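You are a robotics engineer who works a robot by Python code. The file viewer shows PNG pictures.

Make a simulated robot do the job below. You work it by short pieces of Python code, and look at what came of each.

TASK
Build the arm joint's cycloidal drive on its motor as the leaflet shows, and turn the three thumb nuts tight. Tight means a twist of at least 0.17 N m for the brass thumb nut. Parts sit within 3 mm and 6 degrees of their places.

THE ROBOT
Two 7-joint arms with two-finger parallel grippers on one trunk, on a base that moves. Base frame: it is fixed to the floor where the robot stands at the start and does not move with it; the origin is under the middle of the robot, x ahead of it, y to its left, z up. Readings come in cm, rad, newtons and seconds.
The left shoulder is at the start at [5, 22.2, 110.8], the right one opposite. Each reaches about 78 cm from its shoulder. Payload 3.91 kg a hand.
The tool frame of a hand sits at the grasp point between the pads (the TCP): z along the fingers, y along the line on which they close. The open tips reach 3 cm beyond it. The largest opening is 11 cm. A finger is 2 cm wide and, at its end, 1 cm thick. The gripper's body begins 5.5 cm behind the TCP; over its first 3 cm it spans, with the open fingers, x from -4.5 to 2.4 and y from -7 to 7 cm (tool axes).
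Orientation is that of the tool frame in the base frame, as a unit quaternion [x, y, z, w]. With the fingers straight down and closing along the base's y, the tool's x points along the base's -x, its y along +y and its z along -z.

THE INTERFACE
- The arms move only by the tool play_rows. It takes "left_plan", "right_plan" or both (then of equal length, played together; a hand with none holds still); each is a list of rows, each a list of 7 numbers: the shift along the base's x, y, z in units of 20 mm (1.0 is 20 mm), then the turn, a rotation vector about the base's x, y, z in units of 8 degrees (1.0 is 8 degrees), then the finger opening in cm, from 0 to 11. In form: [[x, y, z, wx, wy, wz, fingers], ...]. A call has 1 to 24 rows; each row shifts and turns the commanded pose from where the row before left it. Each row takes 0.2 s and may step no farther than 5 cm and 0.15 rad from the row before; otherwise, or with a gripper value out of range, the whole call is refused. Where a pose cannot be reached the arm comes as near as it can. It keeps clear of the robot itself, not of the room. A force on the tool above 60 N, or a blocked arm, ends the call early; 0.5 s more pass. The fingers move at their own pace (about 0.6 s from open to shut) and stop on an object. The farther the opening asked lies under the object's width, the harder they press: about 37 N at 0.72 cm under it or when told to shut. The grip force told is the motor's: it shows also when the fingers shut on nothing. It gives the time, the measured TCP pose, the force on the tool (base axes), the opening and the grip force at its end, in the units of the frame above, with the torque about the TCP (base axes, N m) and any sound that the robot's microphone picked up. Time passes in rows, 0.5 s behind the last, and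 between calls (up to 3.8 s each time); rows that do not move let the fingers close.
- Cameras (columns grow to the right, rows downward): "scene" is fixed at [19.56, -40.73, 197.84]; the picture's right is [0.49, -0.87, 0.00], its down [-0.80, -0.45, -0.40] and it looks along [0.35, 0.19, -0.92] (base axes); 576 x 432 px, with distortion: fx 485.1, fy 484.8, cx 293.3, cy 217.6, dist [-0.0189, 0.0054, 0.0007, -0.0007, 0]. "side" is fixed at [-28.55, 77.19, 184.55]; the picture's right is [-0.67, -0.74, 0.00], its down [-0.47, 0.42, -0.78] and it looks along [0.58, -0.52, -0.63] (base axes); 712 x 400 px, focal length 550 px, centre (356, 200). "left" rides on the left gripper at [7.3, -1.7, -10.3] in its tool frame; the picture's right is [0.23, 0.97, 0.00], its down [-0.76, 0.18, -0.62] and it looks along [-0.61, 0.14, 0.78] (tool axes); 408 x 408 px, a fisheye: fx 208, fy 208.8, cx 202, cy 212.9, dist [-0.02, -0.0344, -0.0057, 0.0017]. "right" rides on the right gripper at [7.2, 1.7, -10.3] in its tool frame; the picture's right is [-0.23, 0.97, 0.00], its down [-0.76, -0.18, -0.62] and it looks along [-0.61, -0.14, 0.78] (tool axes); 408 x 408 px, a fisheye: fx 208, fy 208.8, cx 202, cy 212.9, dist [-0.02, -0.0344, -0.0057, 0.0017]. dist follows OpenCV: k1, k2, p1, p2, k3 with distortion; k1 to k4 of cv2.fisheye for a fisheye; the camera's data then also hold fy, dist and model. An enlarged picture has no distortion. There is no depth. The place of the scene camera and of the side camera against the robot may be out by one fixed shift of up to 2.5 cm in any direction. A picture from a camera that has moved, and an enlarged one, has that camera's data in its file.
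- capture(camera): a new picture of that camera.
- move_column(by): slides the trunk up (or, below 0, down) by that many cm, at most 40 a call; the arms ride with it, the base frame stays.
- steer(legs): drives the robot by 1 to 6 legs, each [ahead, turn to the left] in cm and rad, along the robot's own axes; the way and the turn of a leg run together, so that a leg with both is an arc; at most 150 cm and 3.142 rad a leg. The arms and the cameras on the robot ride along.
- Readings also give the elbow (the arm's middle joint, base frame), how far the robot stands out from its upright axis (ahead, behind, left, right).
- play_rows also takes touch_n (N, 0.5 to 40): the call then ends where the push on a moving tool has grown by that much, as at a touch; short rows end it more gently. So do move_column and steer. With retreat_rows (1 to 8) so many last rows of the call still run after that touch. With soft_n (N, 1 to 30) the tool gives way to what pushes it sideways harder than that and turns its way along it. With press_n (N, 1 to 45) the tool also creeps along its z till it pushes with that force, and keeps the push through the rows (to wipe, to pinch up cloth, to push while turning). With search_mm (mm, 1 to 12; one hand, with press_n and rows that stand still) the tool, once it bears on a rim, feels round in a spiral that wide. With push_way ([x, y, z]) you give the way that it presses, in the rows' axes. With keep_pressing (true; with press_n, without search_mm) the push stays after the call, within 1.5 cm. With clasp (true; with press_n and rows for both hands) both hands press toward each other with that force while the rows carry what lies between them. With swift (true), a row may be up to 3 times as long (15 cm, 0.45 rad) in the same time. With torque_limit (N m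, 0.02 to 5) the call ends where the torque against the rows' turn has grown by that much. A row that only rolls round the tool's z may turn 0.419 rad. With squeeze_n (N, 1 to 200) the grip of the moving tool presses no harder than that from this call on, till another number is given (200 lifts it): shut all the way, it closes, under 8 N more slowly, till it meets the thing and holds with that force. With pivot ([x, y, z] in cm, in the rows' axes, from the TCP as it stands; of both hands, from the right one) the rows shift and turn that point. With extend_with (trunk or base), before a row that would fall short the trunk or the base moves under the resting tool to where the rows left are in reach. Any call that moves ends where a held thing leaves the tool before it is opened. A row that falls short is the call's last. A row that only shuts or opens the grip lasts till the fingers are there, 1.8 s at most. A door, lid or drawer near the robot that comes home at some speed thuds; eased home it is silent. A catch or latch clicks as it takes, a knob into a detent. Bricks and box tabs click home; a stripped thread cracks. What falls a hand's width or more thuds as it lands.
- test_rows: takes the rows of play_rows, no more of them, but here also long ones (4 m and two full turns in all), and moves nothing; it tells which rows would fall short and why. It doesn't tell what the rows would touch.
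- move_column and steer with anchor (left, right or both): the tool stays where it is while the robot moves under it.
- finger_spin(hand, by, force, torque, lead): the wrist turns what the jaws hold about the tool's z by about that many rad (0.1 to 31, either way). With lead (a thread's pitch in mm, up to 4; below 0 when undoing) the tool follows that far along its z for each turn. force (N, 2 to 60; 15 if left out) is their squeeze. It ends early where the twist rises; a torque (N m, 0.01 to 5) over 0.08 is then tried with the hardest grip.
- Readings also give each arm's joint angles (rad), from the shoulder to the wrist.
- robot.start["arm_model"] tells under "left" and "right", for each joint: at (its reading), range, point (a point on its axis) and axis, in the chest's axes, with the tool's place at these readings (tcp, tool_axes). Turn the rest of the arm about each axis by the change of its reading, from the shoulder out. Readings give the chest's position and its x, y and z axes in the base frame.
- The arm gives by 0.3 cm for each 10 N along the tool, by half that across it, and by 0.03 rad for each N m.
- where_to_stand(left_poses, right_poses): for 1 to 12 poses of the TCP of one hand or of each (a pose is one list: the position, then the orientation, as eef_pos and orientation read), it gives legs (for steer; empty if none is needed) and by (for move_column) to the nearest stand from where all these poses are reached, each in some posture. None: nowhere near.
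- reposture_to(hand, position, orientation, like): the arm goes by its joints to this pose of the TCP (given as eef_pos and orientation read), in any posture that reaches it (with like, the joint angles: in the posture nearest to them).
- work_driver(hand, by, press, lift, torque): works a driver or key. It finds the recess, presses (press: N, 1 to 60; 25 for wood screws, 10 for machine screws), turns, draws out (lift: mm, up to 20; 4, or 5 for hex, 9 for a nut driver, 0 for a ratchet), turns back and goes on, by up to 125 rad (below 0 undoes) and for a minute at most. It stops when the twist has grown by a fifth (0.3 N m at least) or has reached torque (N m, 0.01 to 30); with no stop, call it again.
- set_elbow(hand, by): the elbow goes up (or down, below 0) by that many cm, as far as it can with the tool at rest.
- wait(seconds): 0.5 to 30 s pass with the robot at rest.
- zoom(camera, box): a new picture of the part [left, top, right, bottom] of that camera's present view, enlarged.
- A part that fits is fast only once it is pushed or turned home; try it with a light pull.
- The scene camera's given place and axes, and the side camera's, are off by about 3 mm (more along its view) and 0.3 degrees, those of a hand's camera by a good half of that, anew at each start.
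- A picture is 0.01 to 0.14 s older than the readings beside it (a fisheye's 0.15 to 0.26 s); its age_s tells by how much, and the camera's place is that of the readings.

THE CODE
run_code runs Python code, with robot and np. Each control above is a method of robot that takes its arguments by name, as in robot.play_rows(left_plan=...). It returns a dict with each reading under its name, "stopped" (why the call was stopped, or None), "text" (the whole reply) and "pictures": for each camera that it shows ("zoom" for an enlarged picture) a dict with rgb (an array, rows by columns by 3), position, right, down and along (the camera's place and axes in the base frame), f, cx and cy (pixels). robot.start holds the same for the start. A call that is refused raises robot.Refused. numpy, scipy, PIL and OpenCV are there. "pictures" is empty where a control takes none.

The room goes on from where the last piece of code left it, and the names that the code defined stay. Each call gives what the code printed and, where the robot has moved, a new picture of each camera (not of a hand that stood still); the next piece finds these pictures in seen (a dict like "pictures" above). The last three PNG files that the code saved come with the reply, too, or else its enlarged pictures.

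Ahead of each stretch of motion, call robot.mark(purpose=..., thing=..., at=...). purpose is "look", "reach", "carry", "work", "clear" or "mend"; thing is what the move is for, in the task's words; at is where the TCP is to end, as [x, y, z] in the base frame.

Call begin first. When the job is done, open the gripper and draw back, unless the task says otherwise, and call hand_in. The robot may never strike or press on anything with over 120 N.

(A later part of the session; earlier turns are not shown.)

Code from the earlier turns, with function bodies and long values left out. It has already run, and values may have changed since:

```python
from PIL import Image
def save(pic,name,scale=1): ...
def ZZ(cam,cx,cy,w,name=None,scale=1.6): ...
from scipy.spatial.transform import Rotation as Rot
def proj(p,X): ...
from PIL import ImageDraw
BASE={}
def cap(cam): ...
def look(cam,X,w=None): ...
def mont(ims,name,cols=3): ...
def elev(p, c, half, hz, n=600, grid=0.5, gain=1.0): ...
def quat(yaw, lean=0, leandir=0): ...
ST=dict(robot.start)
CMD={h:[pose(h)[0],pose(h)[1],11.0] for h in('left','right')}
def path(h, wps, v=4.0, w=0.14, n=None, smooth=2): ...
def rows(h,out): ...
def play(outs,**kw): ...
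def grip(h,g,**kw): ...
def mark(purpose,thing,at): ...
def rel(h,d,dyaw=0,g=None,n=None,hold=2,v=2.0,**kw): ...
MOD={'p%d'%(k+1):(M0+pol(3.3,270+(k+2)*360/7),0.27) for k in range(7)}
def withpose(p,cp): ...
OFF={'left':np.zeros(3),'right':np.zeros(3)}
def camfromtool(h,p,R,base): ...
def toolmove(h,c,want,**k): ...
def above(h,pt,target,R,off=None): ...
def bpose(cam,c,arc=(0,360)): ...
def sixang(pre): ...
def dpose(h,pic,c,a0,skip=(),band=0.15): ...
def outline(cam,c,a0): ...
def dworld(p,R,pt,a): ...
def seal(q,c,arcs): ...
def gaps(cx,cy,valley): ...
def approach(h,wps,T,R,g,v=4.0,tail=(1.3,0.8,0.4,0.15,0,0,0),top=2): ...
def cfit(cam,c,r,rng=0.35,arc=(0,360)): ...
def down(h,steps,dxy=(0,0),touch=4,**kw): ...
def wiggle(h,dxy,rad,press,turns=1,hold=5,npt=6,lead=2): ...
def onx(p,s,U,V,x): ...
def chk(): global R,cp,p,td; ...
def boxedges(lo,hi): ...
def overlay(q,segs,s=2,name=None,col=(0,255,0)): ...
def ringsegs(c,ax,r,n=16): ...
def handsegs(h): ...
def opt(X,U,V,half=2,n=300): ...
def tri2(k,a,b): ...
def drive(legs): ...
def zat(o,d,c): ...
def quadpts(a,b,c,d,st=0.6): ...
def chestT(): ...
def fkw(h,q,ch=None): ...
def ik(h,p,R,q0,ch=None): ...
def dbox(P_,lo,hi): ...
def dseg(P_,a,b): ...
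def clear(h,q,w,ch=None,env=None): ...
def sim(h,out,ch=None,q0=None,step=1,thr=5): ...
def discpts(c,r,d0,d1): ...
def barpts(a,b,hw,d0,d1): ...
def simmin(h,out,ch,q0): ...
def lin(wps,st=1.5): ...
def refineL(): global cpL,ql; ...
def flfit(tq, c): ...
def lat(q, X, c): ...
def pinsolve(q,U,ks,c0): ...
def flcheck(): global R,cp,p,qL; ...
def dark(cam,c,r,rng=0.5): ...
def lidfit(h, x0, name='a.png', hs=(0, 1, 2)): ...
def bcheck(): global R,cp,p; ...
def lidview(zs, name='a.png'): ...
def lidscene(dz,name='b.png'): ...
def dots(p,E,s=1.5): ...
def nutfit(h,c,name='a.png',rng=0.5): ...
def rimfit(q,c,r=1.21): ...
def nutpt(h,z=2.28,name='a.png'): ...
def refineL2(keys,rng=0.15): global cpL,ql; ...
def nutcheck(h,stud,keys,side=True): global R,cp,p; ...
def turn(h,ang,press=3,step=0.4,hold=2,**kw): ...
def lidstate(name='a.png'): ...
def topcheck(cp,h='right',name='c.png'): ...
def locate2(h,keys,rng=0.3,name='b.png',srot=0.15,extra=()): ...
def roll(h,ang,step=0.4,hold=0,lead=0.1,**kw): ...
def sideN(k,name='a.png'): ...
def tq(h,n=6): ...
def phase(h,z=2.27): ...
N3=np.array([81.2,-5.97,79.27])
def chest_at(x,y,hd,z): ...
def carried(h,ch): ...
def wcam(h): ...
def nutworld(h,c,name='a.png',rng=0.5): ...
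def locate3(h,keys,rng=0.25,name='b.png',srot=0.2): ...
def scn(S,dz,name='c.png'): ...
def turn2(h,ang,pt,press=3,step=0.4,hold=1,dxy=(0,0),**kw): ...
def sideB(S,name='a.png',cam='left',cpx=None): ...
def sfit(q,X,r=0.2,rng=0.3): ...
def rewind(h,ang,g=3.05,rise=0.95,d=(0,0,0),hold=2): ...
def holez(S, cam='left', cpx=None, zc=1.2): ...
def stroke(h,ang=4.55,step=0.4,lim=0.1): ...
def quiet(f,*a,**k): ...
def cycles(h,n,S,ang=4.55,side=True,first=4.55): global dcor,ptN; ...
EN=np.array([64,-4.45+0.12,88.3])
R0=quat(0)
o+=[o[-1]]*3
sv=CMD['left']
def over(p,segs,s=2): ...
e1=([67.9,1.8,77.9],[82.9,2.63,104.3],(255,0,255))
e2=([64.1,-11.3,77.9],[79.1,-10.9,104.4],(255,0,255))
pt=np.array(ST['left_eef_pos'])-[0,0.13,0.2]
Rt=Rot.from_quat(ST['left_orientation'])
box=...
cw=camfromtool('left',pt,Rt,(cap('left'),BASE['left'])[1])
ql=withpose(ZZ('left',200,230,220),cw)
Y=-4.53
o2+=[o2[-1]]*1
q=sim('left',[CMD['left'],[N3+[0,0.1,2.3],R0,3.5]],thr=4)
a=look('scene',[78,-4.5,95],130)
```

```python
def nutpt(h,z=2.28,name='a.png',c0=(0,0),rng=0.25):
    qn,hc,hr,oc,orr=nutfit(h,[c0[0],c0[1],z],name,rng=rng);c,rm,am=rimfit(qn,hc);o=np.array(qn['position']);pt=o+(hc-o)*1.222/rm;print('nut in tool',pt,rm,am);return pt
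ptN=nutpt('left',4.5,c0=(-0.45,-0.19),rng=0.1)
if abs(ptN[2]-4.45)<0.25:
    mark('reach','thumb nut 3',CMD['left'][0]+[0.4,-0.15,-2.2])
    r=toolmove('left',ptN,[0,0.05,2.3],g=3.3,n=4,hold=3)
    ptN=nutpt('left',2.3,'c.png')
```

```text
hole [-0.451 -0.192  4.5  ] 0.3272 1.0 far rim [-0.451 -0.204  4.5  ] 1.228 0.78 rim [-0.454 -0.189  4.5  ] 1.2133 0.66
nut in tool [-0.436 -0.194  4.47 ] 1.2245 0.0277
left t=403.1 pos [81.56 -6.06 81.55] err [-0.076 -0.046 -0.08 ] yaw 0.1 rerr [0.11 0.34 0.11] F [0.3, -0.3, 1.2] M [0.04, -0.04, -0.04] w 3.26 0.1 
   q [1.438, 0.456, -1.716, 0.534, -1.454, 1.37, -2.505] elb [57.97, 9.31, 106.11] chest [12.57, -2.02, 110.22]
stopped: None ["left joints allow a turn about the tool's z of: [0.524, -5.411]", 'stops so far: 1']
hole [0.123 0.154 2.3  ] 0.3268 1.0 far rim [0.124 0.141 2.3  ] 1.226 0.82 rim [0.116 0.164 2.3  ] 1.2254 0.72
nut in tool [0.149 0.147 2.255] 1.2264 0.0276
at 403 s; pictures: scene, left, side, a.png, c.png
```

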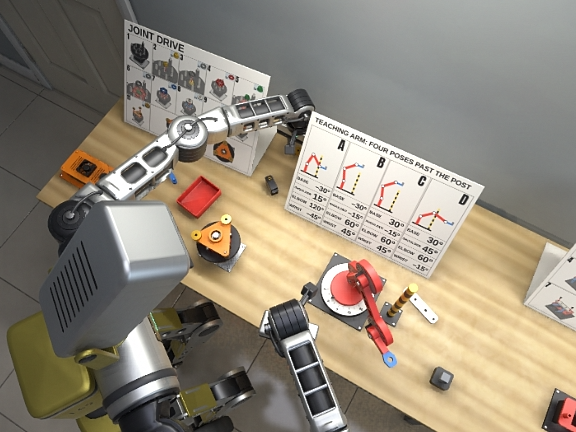

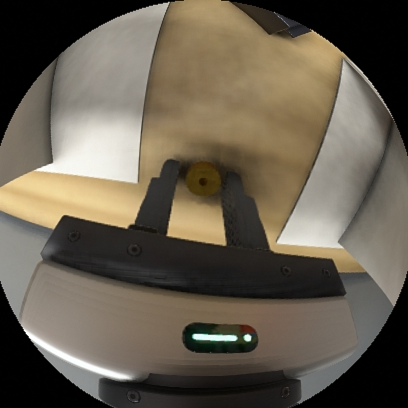

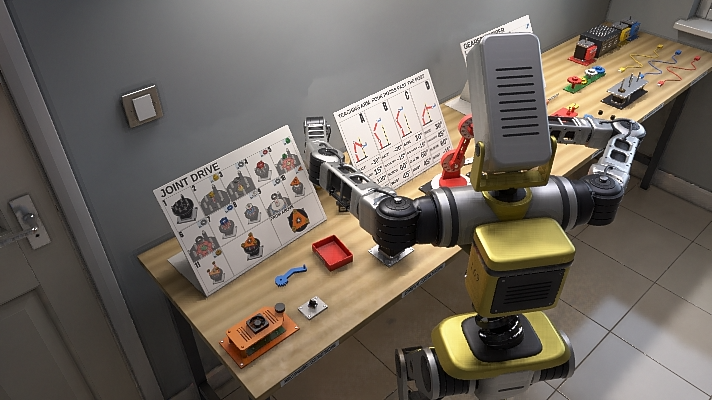

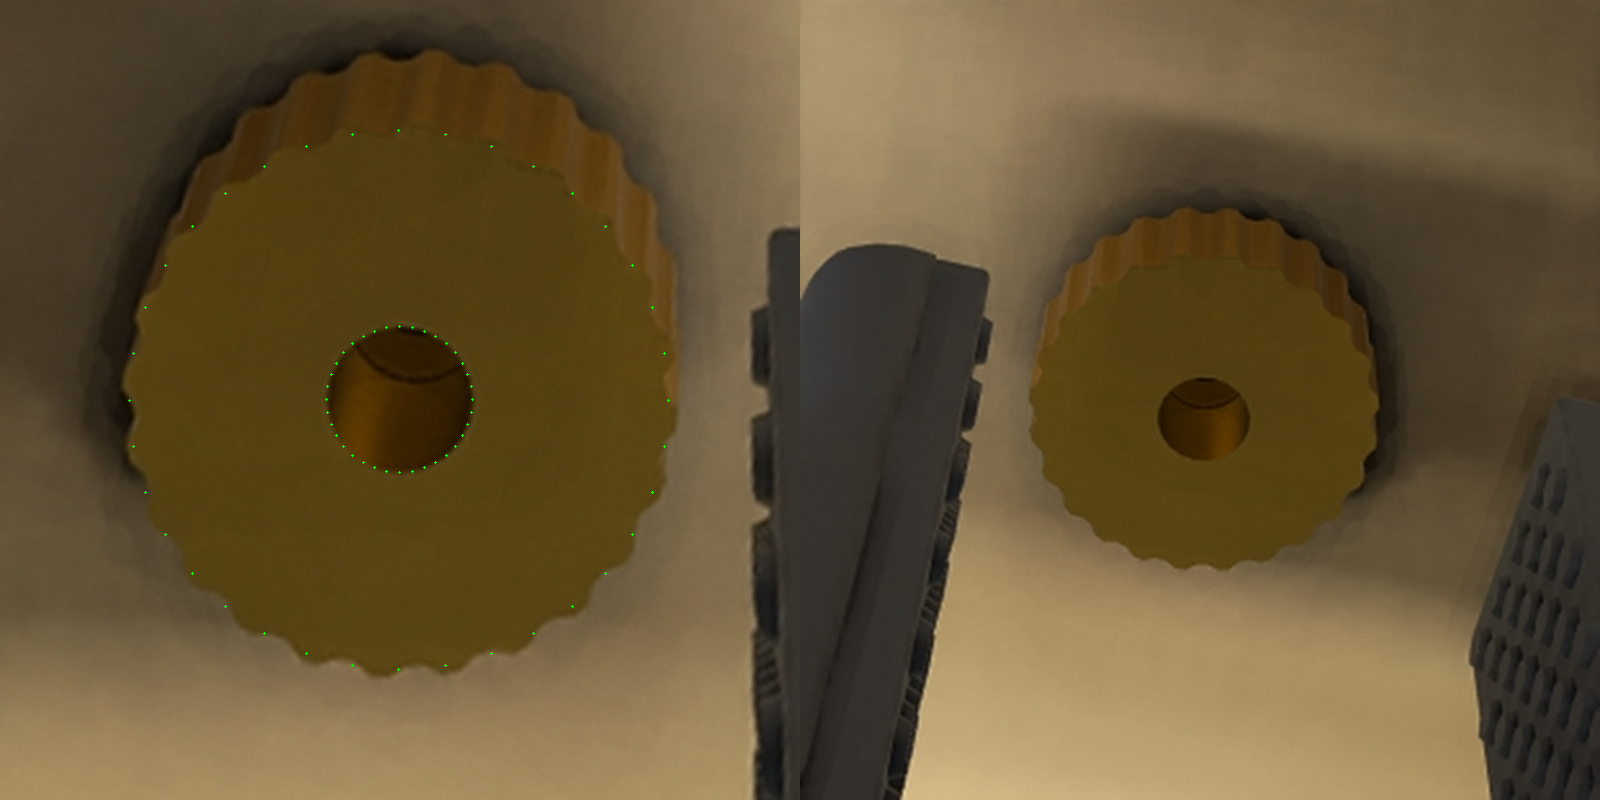

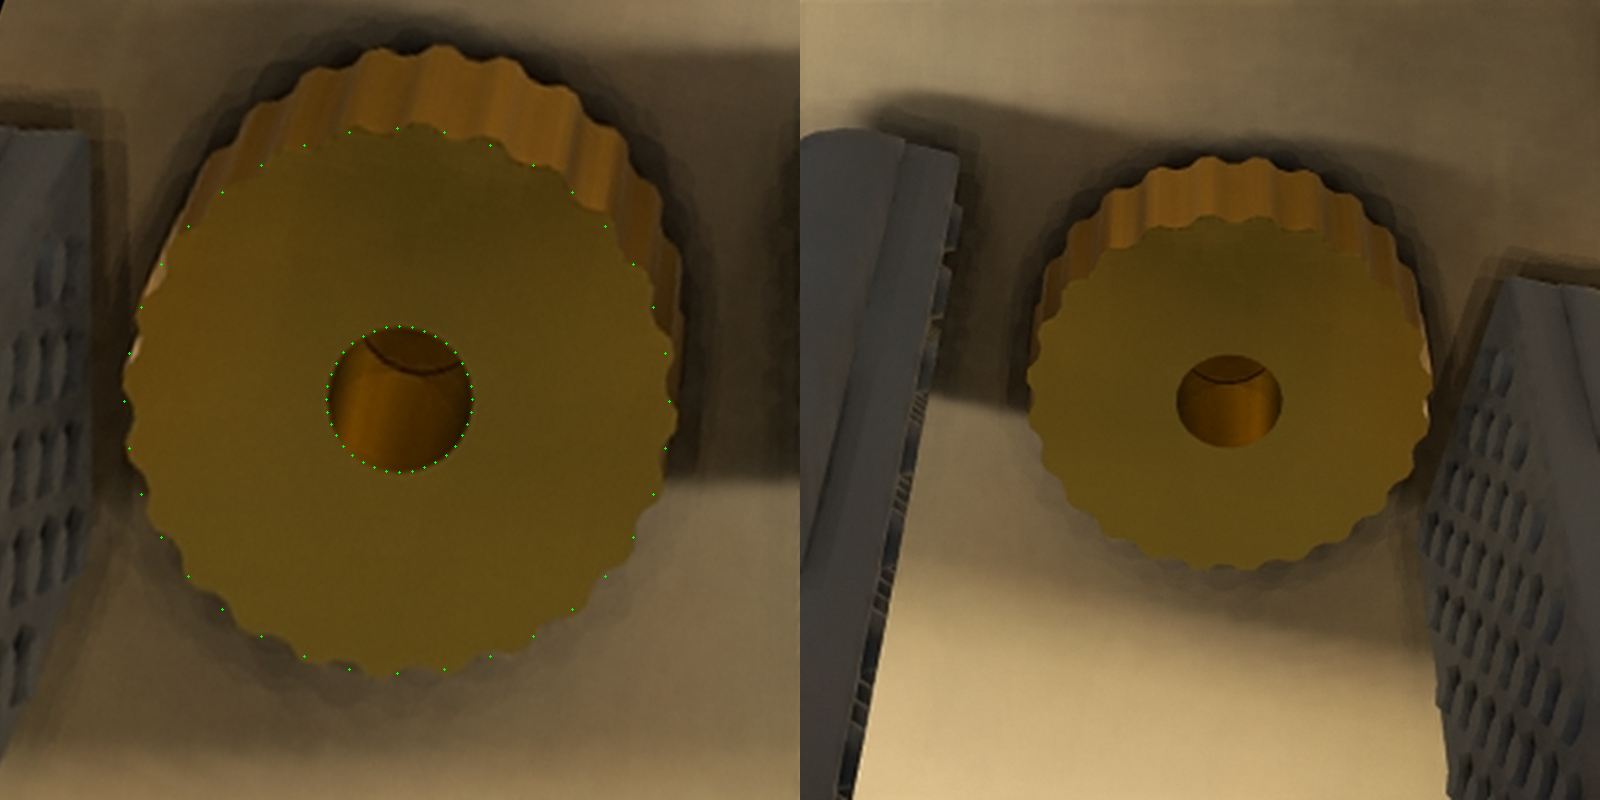

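```python
r=toolmove('left',[0.1,0.08,0],[0,0,0],n=1,hold=1)
r=grip('left',0,squeeze_n=22)
ptN=nutpt('left',2.26,'c.png',c0=(0.03,0),rng=0.15)
pL=CMD['left'][0].copy()
oA=[[pL+[0,0,0.4],R0,0]];sv=CMD['left'];CMD['left']=oA[-1]
oA+=path('left',[(pL+[-0.6,0.35,1.8],None,0),([77.3,Y-0.05,85.3],None,0),([73,Y,88.0],None,0),([66,Y,88.9],None,0)],v=1.6);CMD['left']=sv
q=sim('left',oA,thr=3)
```

```text
left t=403.7 pos [81.53 -6.   81.61] err [-0.006 -0.066 -0.02 ] yaw 0.1 rerr [0.11 0.23 0.11] F [-0.3, -0.3, 0.3] M [0.0, 0.02, -0.01] w 3.26 0.0 
   q [1.438, 0.464, -1.717, 0.548, -1.456, 1.368, -2.498] elb [57.9, 9.62, 106.51] chest [12.57, -2.01, 110.22]
stopped: None ["left joints allow a turn about the tool's z of: [0.524, -5.411]", 'stops so far: 1']
left t=404.4 pos [81.54 -5.99 81.61] err [ 0.004 -0.056 -0.02 ] yaw 0.1 rerr [0.11 0.23 0.11] F [0.0, -0.5, 0.4] M [0.01, 0.0, -0.02] w 2.34 20.1 
   q [1.44, 0.464, -1.717, 0.548, -1.456, 1.368, -2.498] elb [57.9, 9.62, 106.51] chest [12.57, -2.02, 110.22]
stopped: None ["left joints allow a turn about the tool's z of: [0.524, -5.411]", 'stops so far: 1']
hole [ 0.115 -0.011  2.26 ] 0.3257 1.0 far rim [ 0.104 -0.028  2.26 ] 1.2156 0.78 rim [ 0.114 -0.007  2.26 ] 1.2126 0.76
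nut in tool [ 0.111 -0.011  2.266] 1.2214 0.0275
0 [81.5 -5.9 82. ] yaw -0 e 0.0 elb [ 58.  10. 107.] q7 -2.49 {'leaf2': (1.6, 'conn'), 'leaf1': (2.7, 'fore')}
1 [81.1 -5.7 82.8] yaw -0 e 0.0 elb [ 58.  11. 107.] q7 -2.44 {'leaf2': (1.4, 'conn'), 'leaf1': (2.8, 'fore')}
2 [80.3 -5.4 83.6] yaw -0 e 0.0 elb [ 58.  13. 108.] q7 -2.38 {'leaf2': (1.5, 'wrist'), 'leaf1': (2.5, 'body')}
3 [79.2 -5.1 84.3] yaw -0 e 0.0 elb [ 58.  14. 108.] q7 -2.32 {'leaf2': (1.7, 'wrist'), 'leaf1': (1.9, 'body')}
4 [78.  -4.8 85. ] yaw -0 e 0.0 elb [ 58.  16. 109.] q7 -2.26 {'leaf2': (1.8, 'body'), 'leaf1': (1.5, 'body')}
5 [76.7 -4.6 85.7] yaw -0 e 0.0 elb [ 58.  17. 109.] q7 -2.20 {'leaf2': (1.0, 'body'), 'leaf1': (1.3, 'body')}
6 [75.5 -4.6 86.4] yaw -0 e 0.0 elb [ 58.  18. 110.] q7 -2.15 {'leaf2': (1.0, 'body'), 'leaf1': (1.3, 'body')}
7 [74.3 -4.5 87.2] yaw -0 e 0.0 elb [ 58.  19. 110.] q7 -2.10 {'leaf2': (1.0, 'body'), 'leaf1': (1.3, 'body')}
8 [73.  -4.5 87.8] yaw -0 e 0.0 elb [ 58.  20. 111.] q7 -2.06 {'leaf2': (1.0, 'body'), 'leaf1': (1.7, 'body'), 'servo': (2.4, 'fing')}
9 [71.7 -4.5 88.1] yaw -0 e 0.0 elb [ 58.  21. 111.] q7 -2.01 {'leaf2': (1.0, 'body'), 'leaf1': (2.7, 'body'), 'servo': (2.2, 'fing')}
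10 [70.3 -4.5 88.4] yaw -0 e 0.0 elb [ 58.  21. 111.] q7 -1.96 {'leaf2': (1.1, 'body'), 'servo': (2.4, 'fing')}
11 [68.9 -4.5 88.5] yaw -0 e 0.0 elb [ 57.  22. 111.] q7 -1.91 {'leaf2': (2.1, 'body'), 'servo': (2.5, 'fing')}
12 [67.5 -4.5 88.7] yaw -0 e 0.0 elb [ 57.  22. 111.] q7 -1.87 {'servo': (2.7, 'fing')}
13 [66.6 -4.5 88.8] yaw -0 e 0.0 elb [ 57.  23. 111.] q7 -1.83 {'servo': (2.8, 'fing')}
14 [66.  -4.5 88.9] yaw -0 e 0.0 elb [ 57.  23. 111.] q7 -1.81 {'servo': (2.9, 'fing')}
at 404 s; pictures: scene, left, side, c.png
```

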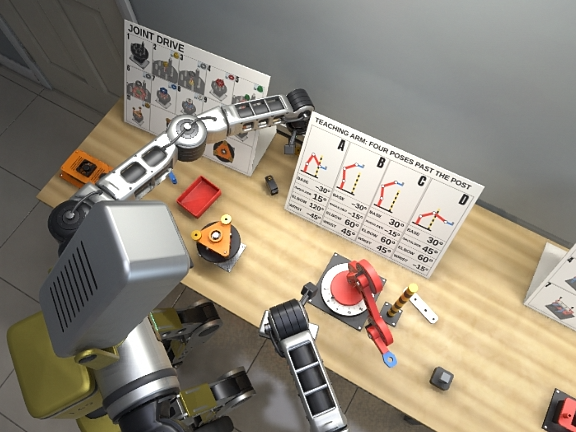

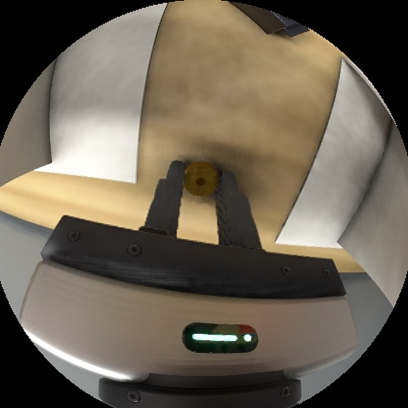

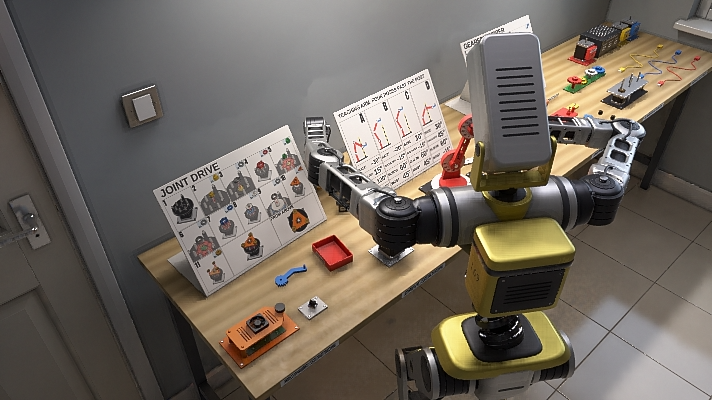

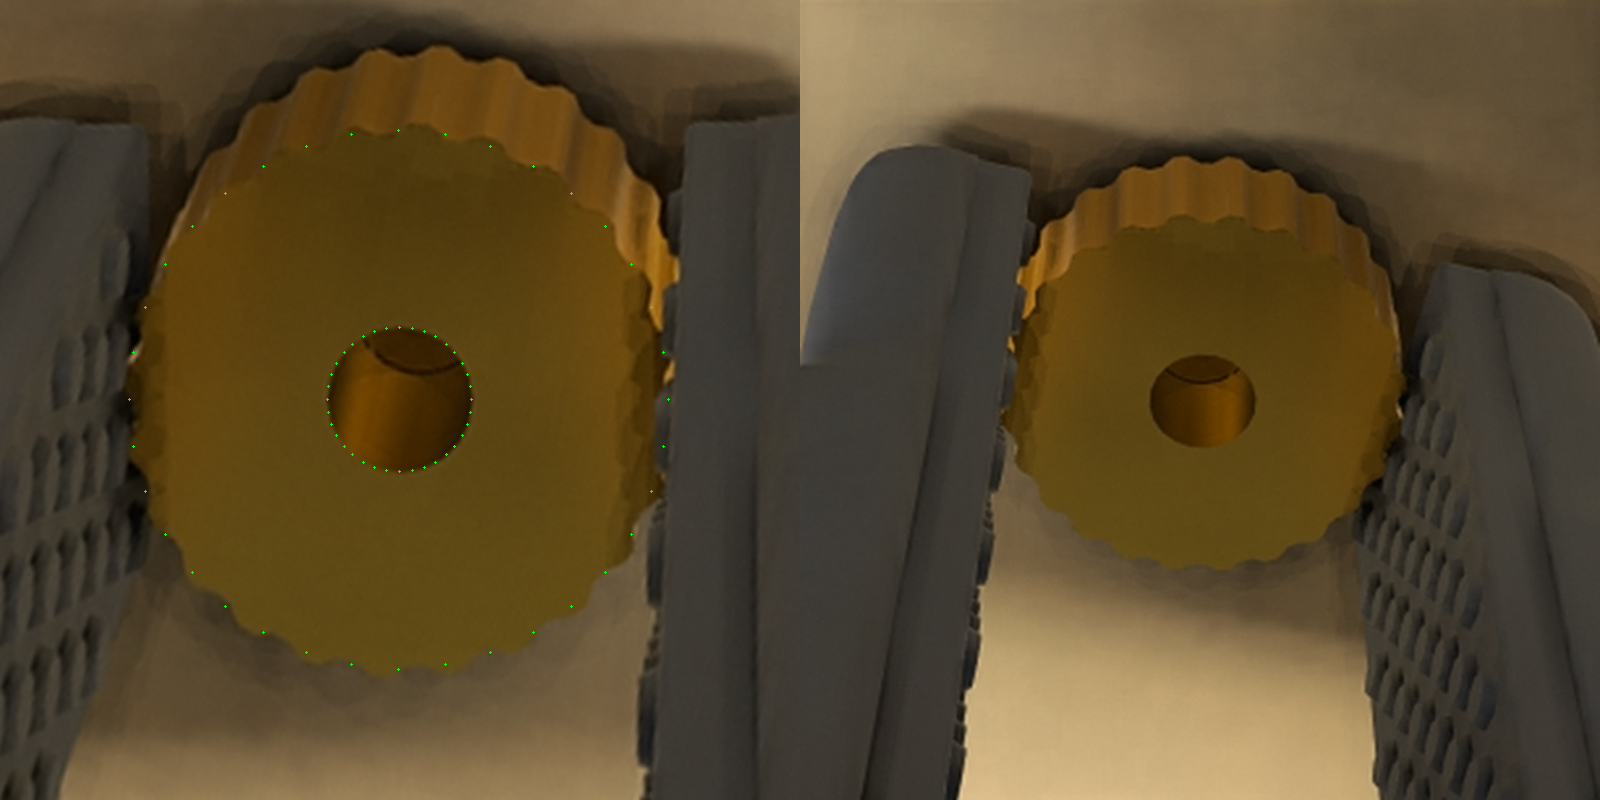

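```python
Y2=-4.42
oA=[[pL+[0,0,0.4],R0,0]];sv=CMD['left'];CMD['left']=oA[-1]
oA+=path('left',[(pL+[-0.6,0.35,1.8],None,0),([77.3,Y2-0.05,85.3],None,0),([73,Y2,88.0],None,0),([67.5,Y2,88.9],None,0)],v=1.6)
SCs=MOD['C'][0].copy();NH=1.3;RN=quat(192)
TL=above('left',ptN,SCs+[0,0,NH+0.5],RN,off=np.array([0.0,0.1,0.2]));print(TL)
CMD['left']=oA[-1]
oB=path('left',[([62,-5,92],quat(25),0),([54,-7,94.8],quat(80),0),([46,-7.4,94.8],quat(140),0),(TL+[0,0,1.2],quat(178),0),(TL+[0,0,0.2],RN,0)],v=3.0,w=0.145)+[[TL,RN,0]]*4
CMD['left']=sv
q=sim('left',oA+oB,step=4,thr=4);print(len(oB))
t1=robot.test_rows(left_plan=rows('left',oA[::3]+oB[:24:2]+[oB[-1]]))['text'];print(t1)
```

```text
[43.448 -7.214 92.676]
0 [81.5 -5.9 82. ] yaw -0 e 0.0 elb [ 58.  10. 107.] q7 -2.49 {'leaf2': (1.6, 'conn'), 'leaf1': (2.7, 'fore')}
4 [78.  -4.7 85. ] yaw -0 e 0.0 elb [ 58.  16. 109.] q7 -2.26 {'leaf2': (1.9, 'body'), 'leaf1': (1.4, 'body')}
8 [73.1 -4.4 87.8] yaw -0 e 0.0 elb [ 58.  20. 111.] q7 -2.06 {'leaf2': (1.1, 'body'), 'leaf1': (1.6, 'body'), 'servo': (2.4, 'fing')}
12 [68.1 -4.4 88.8] yaw -0 e 0.0 elb [ 57.  22. 111.] q7 -1.88 {'leaf2': (2.8, 'body'), 'servo': (2.8, 'fing')}
16 [63.2 -4.9 91.3] yaw 20 e 0.0 elb [ 57.  23. 112.] q7 -1.38 {}
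20 [58.2 -5.9 93.3] yaw 51 e 0.0 elb [ 57.  23. 113.] q7 -0.66 {}
24 [53.7 -7.  94.7] yaw 82 e 0.0 elb [ 57.  22. 115.] q7 0.05 {}
28 [49.5 -7.2 94.8] yaw 114 e 0.0 elb [ 57.  21. 115.] q7 0.76 {}
32 [45.7 -7.4 94.7] yaw 145 e 0.0 elb [ 57.  19. 116.] q7 1.45 {'motor': (3.3, 'fing')}
36 [43.7 -7.2 93.8] yaw 176 e 0.0 elb [ 58.  18. 117.] q7 2.08 {'motor': (2.4, 'fing')}
40 [43.4 -7.2 92.7] yaw -168 e 0.0 elb [ 58.  17. 117.] q7 2.37 {'motor': (1.3, 'fing')}
43 [43.4 -7.2 92.7] yaw -168 e 0.0 elb [ 58.  17. 117.] q7 2.37 {'motor': (1.3, 'fing')}
30
every row is in reach
at 404 s; pictures: scene, side
```

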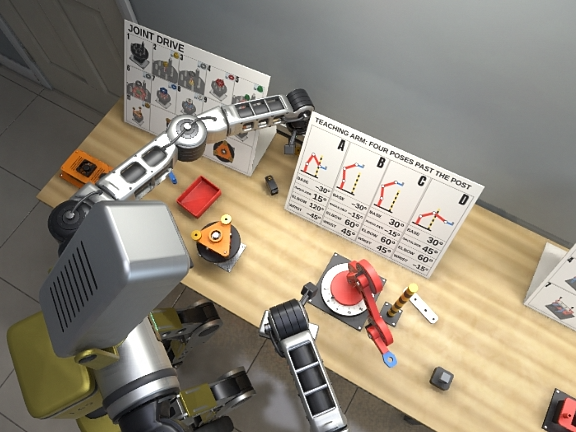

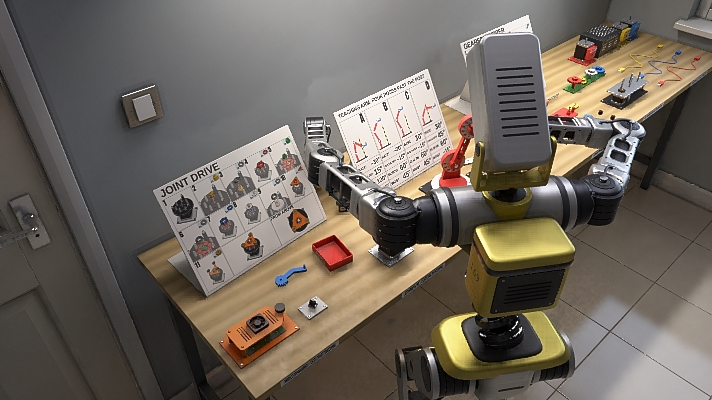

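```python
mark('carry','thumb nut 3',TL)
r=play({'left':oA},touch_n=4)
if not r['stopped']:
    r=play({'left':oB})
    ptN=nutpt('left',2.26,'c.png',c0=(0.11,0),rng=0.1)
    OFF['left']=np.array([0.0,0.1,0.2])
    cp,p,R=locate3('left',['NA','NB'],0.35);print('nut bottom',p+R.apply(ptN+[0,0,NH])-SCs)
    qs=look('scene',SCs+[0,0,1],60);save(qs,'a.png',1.6)
```

```text
left t=411.6 pos [67.41 -4.59 88.79] err [-0.09 -0.17 -0.11] yaw 0.1 rerr [0.11 0.23 0.11] F [-0.4, 0.1, 0.2] M [0.01, 0.03, -0.02] w 2.36 19.7 
   q [1.627, 0.904, -1.724, 1.623, -1.539, 1.463, -1.862] elb [57.38, 22.47, 111.31] chest [12.57, -2.01, 110.22]
stopped: None ["left joints allow a turn about the tool's z of: [1.047, -4.887]", 'stops so far: 1']
left t=418.1 pos [43.47 -7.28 92.56] err [ 0.022 -0.066 -0.116] yaw -168.2 rerr [-0.09 -0.24 -0.18] F [0.3, 0.0, 0.0] M [-0.04, -0.01, -0.01] w 2.36 20.5 
   q [1.805, 0.737, -1.766, 2.365, -1.478, 1.421, 2.375] elb [57.86, 17.69, 115.79] chest [12.54, -1.99, 110.72]
stopped: None ["left joints allow a turn about the tool's z of: [5.236, -0.524]", 'stops so far: 1']
hole [ 0.12  -0.015  2.26 ] 0.3252 1.0 far rim [ 0.146 -0.001  2.26 ] 1.2389 0.61 rim [ 0.112 -0.001  2.26 ] 1.2191 0.68
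nut in tool [ 0.113 -0.013  2.273] 1.2207 0.028
locate rms 0.09 tool [43.4   -7.272 92.391] cmd-true [0.049 0.058 0.286] rot err [-0.007 -0.013  0.183]
nut bottom [-0.032  0.039  0.408]
at 418 s; pictures: scene, left, side, c.png, b.png, a.png
```

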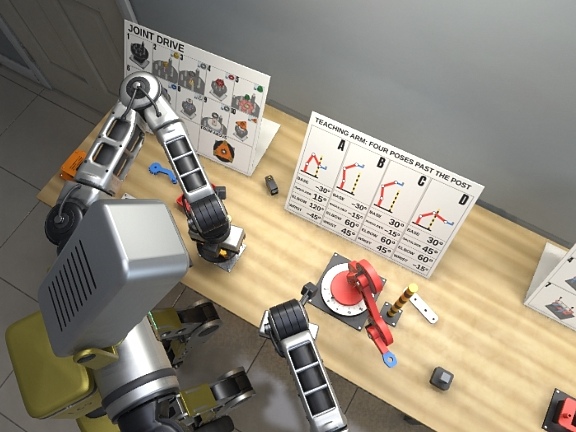

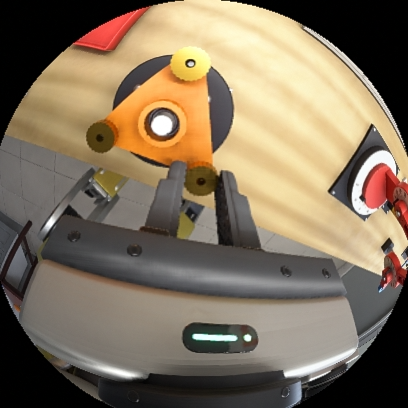

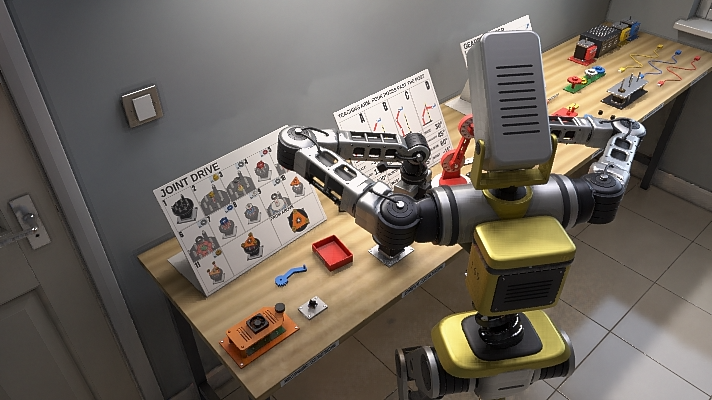

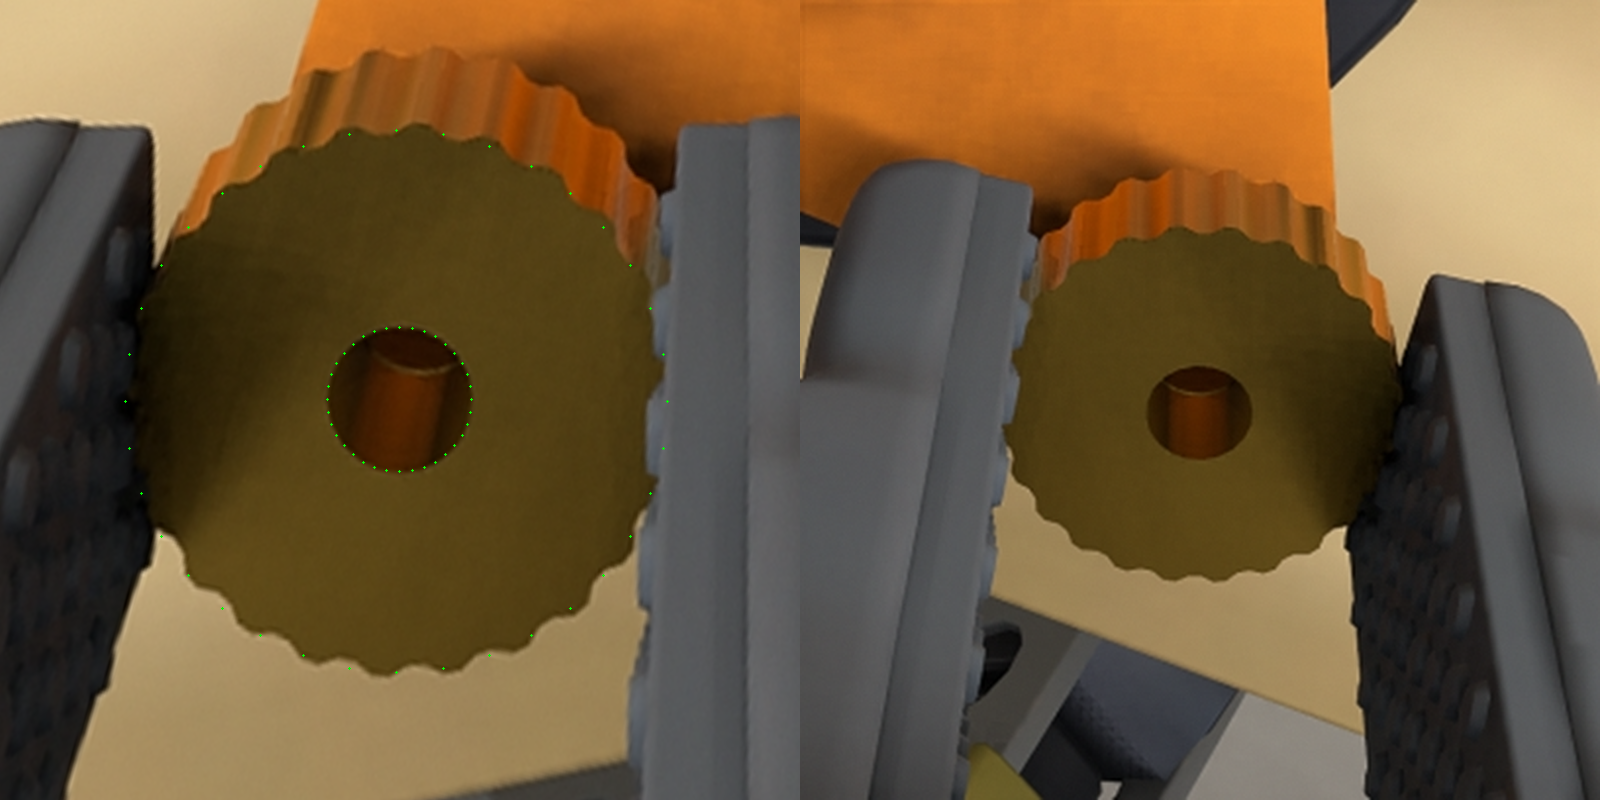

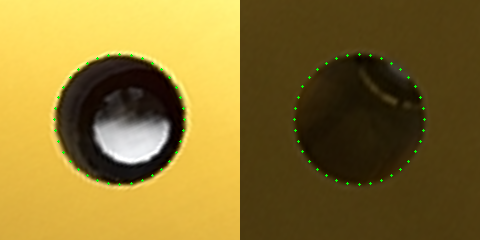

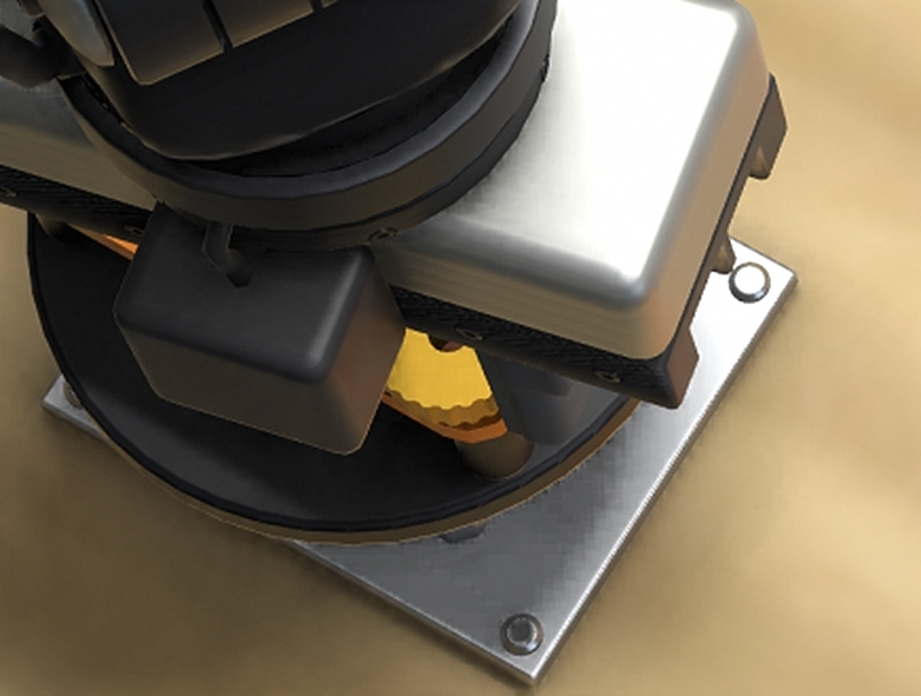

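```python
r=rel('left',[0.02,-0.03,-0.26],n=2,hold=2)
cp,p,R=locate3('left',['NA','NB'],0.2);d=p+R.apply(ptN+[0,0,NH])-SCs;print('nut bottom',d)
d2=scn(SCs,d[2]+NH)
```

```text
left t=419.0 pos [43.52 -7.29 92.33] err [ 0.052 -0.046 -0.086] yaw -168.3 rerr [-0.09 -0.24 -0.29] F [0.2, 0.1, -1.1] M [-0.01, -0.02, 0.0] w 2.36 19.9 
   q [1.798, 0.731, -1.772, 2.363, -1.487, 1.417, 2.377] elb [57.88, 17.54, 115.39] chest [12.55, -1.98, 110.72]
stopped: None ["left joints allow a turn about the tool's z of: [5.236, -0.524]", 'stops so far: 1']
locate rms 0.14 tool [43.445 -7.378 92.16 ] cmd-true [0.024 0.134 0.256] rot err [-0.014 -0.024  0.311]
nut bottom [ 0.014 -0.067  0.177]
scene: nut top [-0.052 -0.054  1.477] (0.3127, 0.78)
at 419 s; pictures: scene, side, b.png, c.png
```

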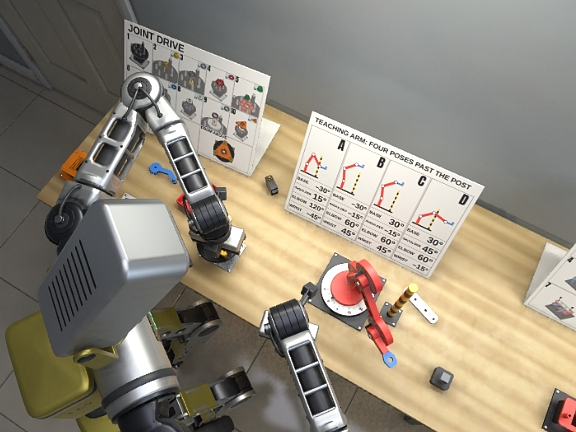

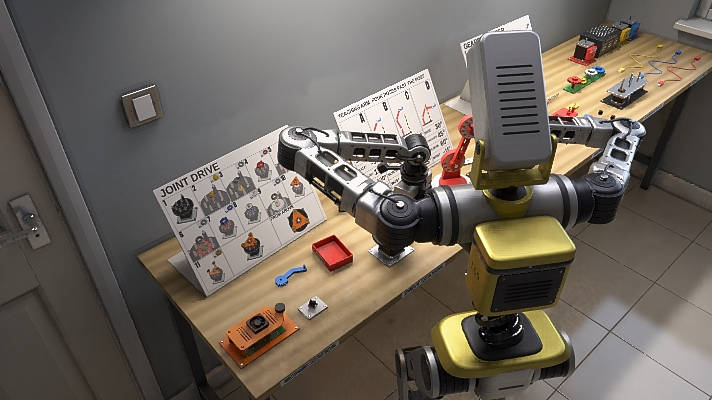

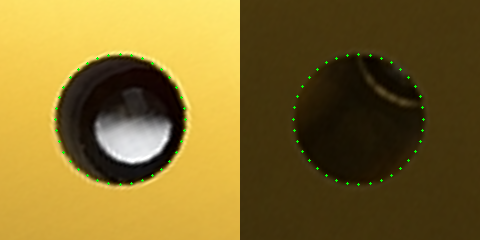

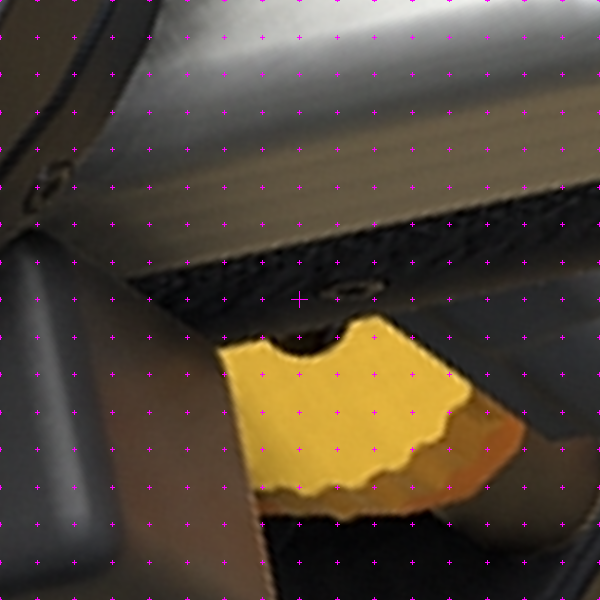

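```python
r=down('left',[0.03]+[0.06]*8+[0,0],dxy=(0.01,0.04),touch=3)
cp,p,R=locate3('left',['NA','NB'],0.2);d=p+R.apply(ptN+[0,0,NH])-SCs;print('nut bottom',d)
d2=scn(SCs,d[2]+NH)
```

```text
left t=420.3 pos [43.54 -7.13 92.14] err [0.062 0.074 0.234] yaw -168.2 rerr [-0.09 -0.24 -0.18] F [1.2, 0.8, -0.9] M [-0.04, -0.03, 0.01] w 2.36 19.6 
   q [1.796, 0.733, -1.773, 2.365, -1.494, 1.415, 2.379] elb [58.06, 17.49, 115.32] chest [12.55, -1.98, 110.72]
stopped: stopped in row 4 (left hand): the force on the tool changed by as much as was asked; the commanded pose now lies on the row's line, as far along as the tool got ["left joints allow a turn about the tool's z of: [5.236, -0.524]", 'stops so far: 1', "stopped in row 4 (left hand): the force on the tool changed by as much as was asked; the commanded pose now lies on the row's line, as far along as the tool got"]
locate rms 0.08 tool [43.412 -7.319 91.969] cmd-true [0.066 0.116 0.171] rot err [-0.007 -0.012  0.173]
nut bottom [-0.02  -0.009 -0.014]
scene: nut top [ 0.008 -0.008  1.286] (0.3413, 0.84)
at 420 s; pictures: scene, side, b.png, c.png
```

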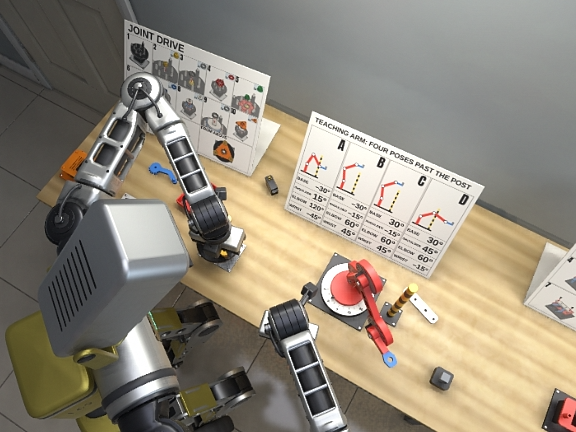

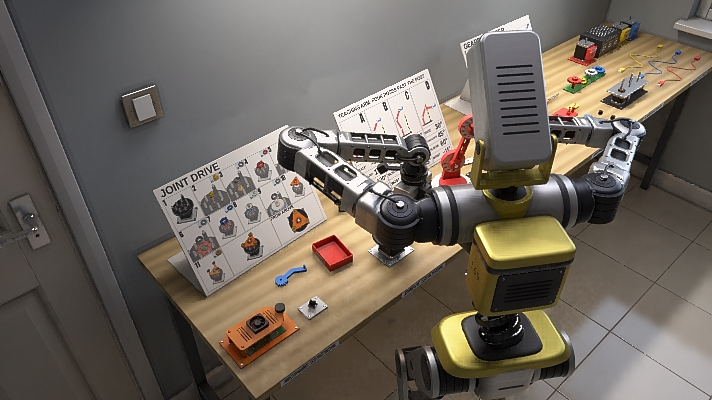

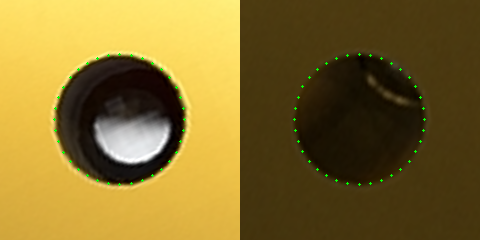

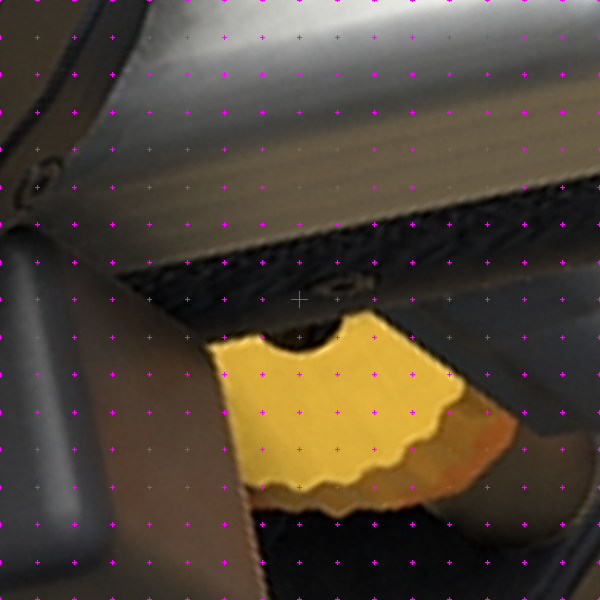

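```python
mark('work','thumb nut 3',CMD['left'][0])
r=turn2('left',4.55,ptN,hold=3,torque_limit=0.15)
ptN=nutpt('left',2.26,'c.png',c0=(0.11,0),rng=0.1)
qs=look('scene',SCs+[0,0,1],60);save(qs,'a.png',1.6)
q=look('side',SCs+[0,0,1]);mont([elev(q,SCs+[0,0,0.6],2,1.5,800,grid=0.25,gain=1.4)],'b.png')
```

```text
left t=423.9 pos [43.58 -7.34 92.04] err [-0.059 -0.073 -0.1  ] yaw -69.1 rerr [ 0.06  0.09 -0.37] F [-4.7, 0.1, 3.1] M [0.06, 0.01, 0.01] w 2.36 20.0 
   q [1.611, 0.749, -1.592, 2.354, -1.541, 1.555, -2.176] elb [58.08, 17.73, 111.57] chest [12.5, -1.98, 110.72]
stopped: None ["left joints allow a turn about the tool's z of: [0.698, -5.061]", 'stops so far: 1']
hole [ 0.153 -0.01   2.26 ] 0.322 1.0 far rim [ 0.132 -0.026  2.26 ] 1.2085 0.65 rim [ 0.149 -0.013  2.26 ] 1.2081 0.78
nut in tool [ 0.147 -0.009  2.27 ] 1.221 0.0281
at 424 s; pictures: scene, left, side, c.png, a.png, b.png
```

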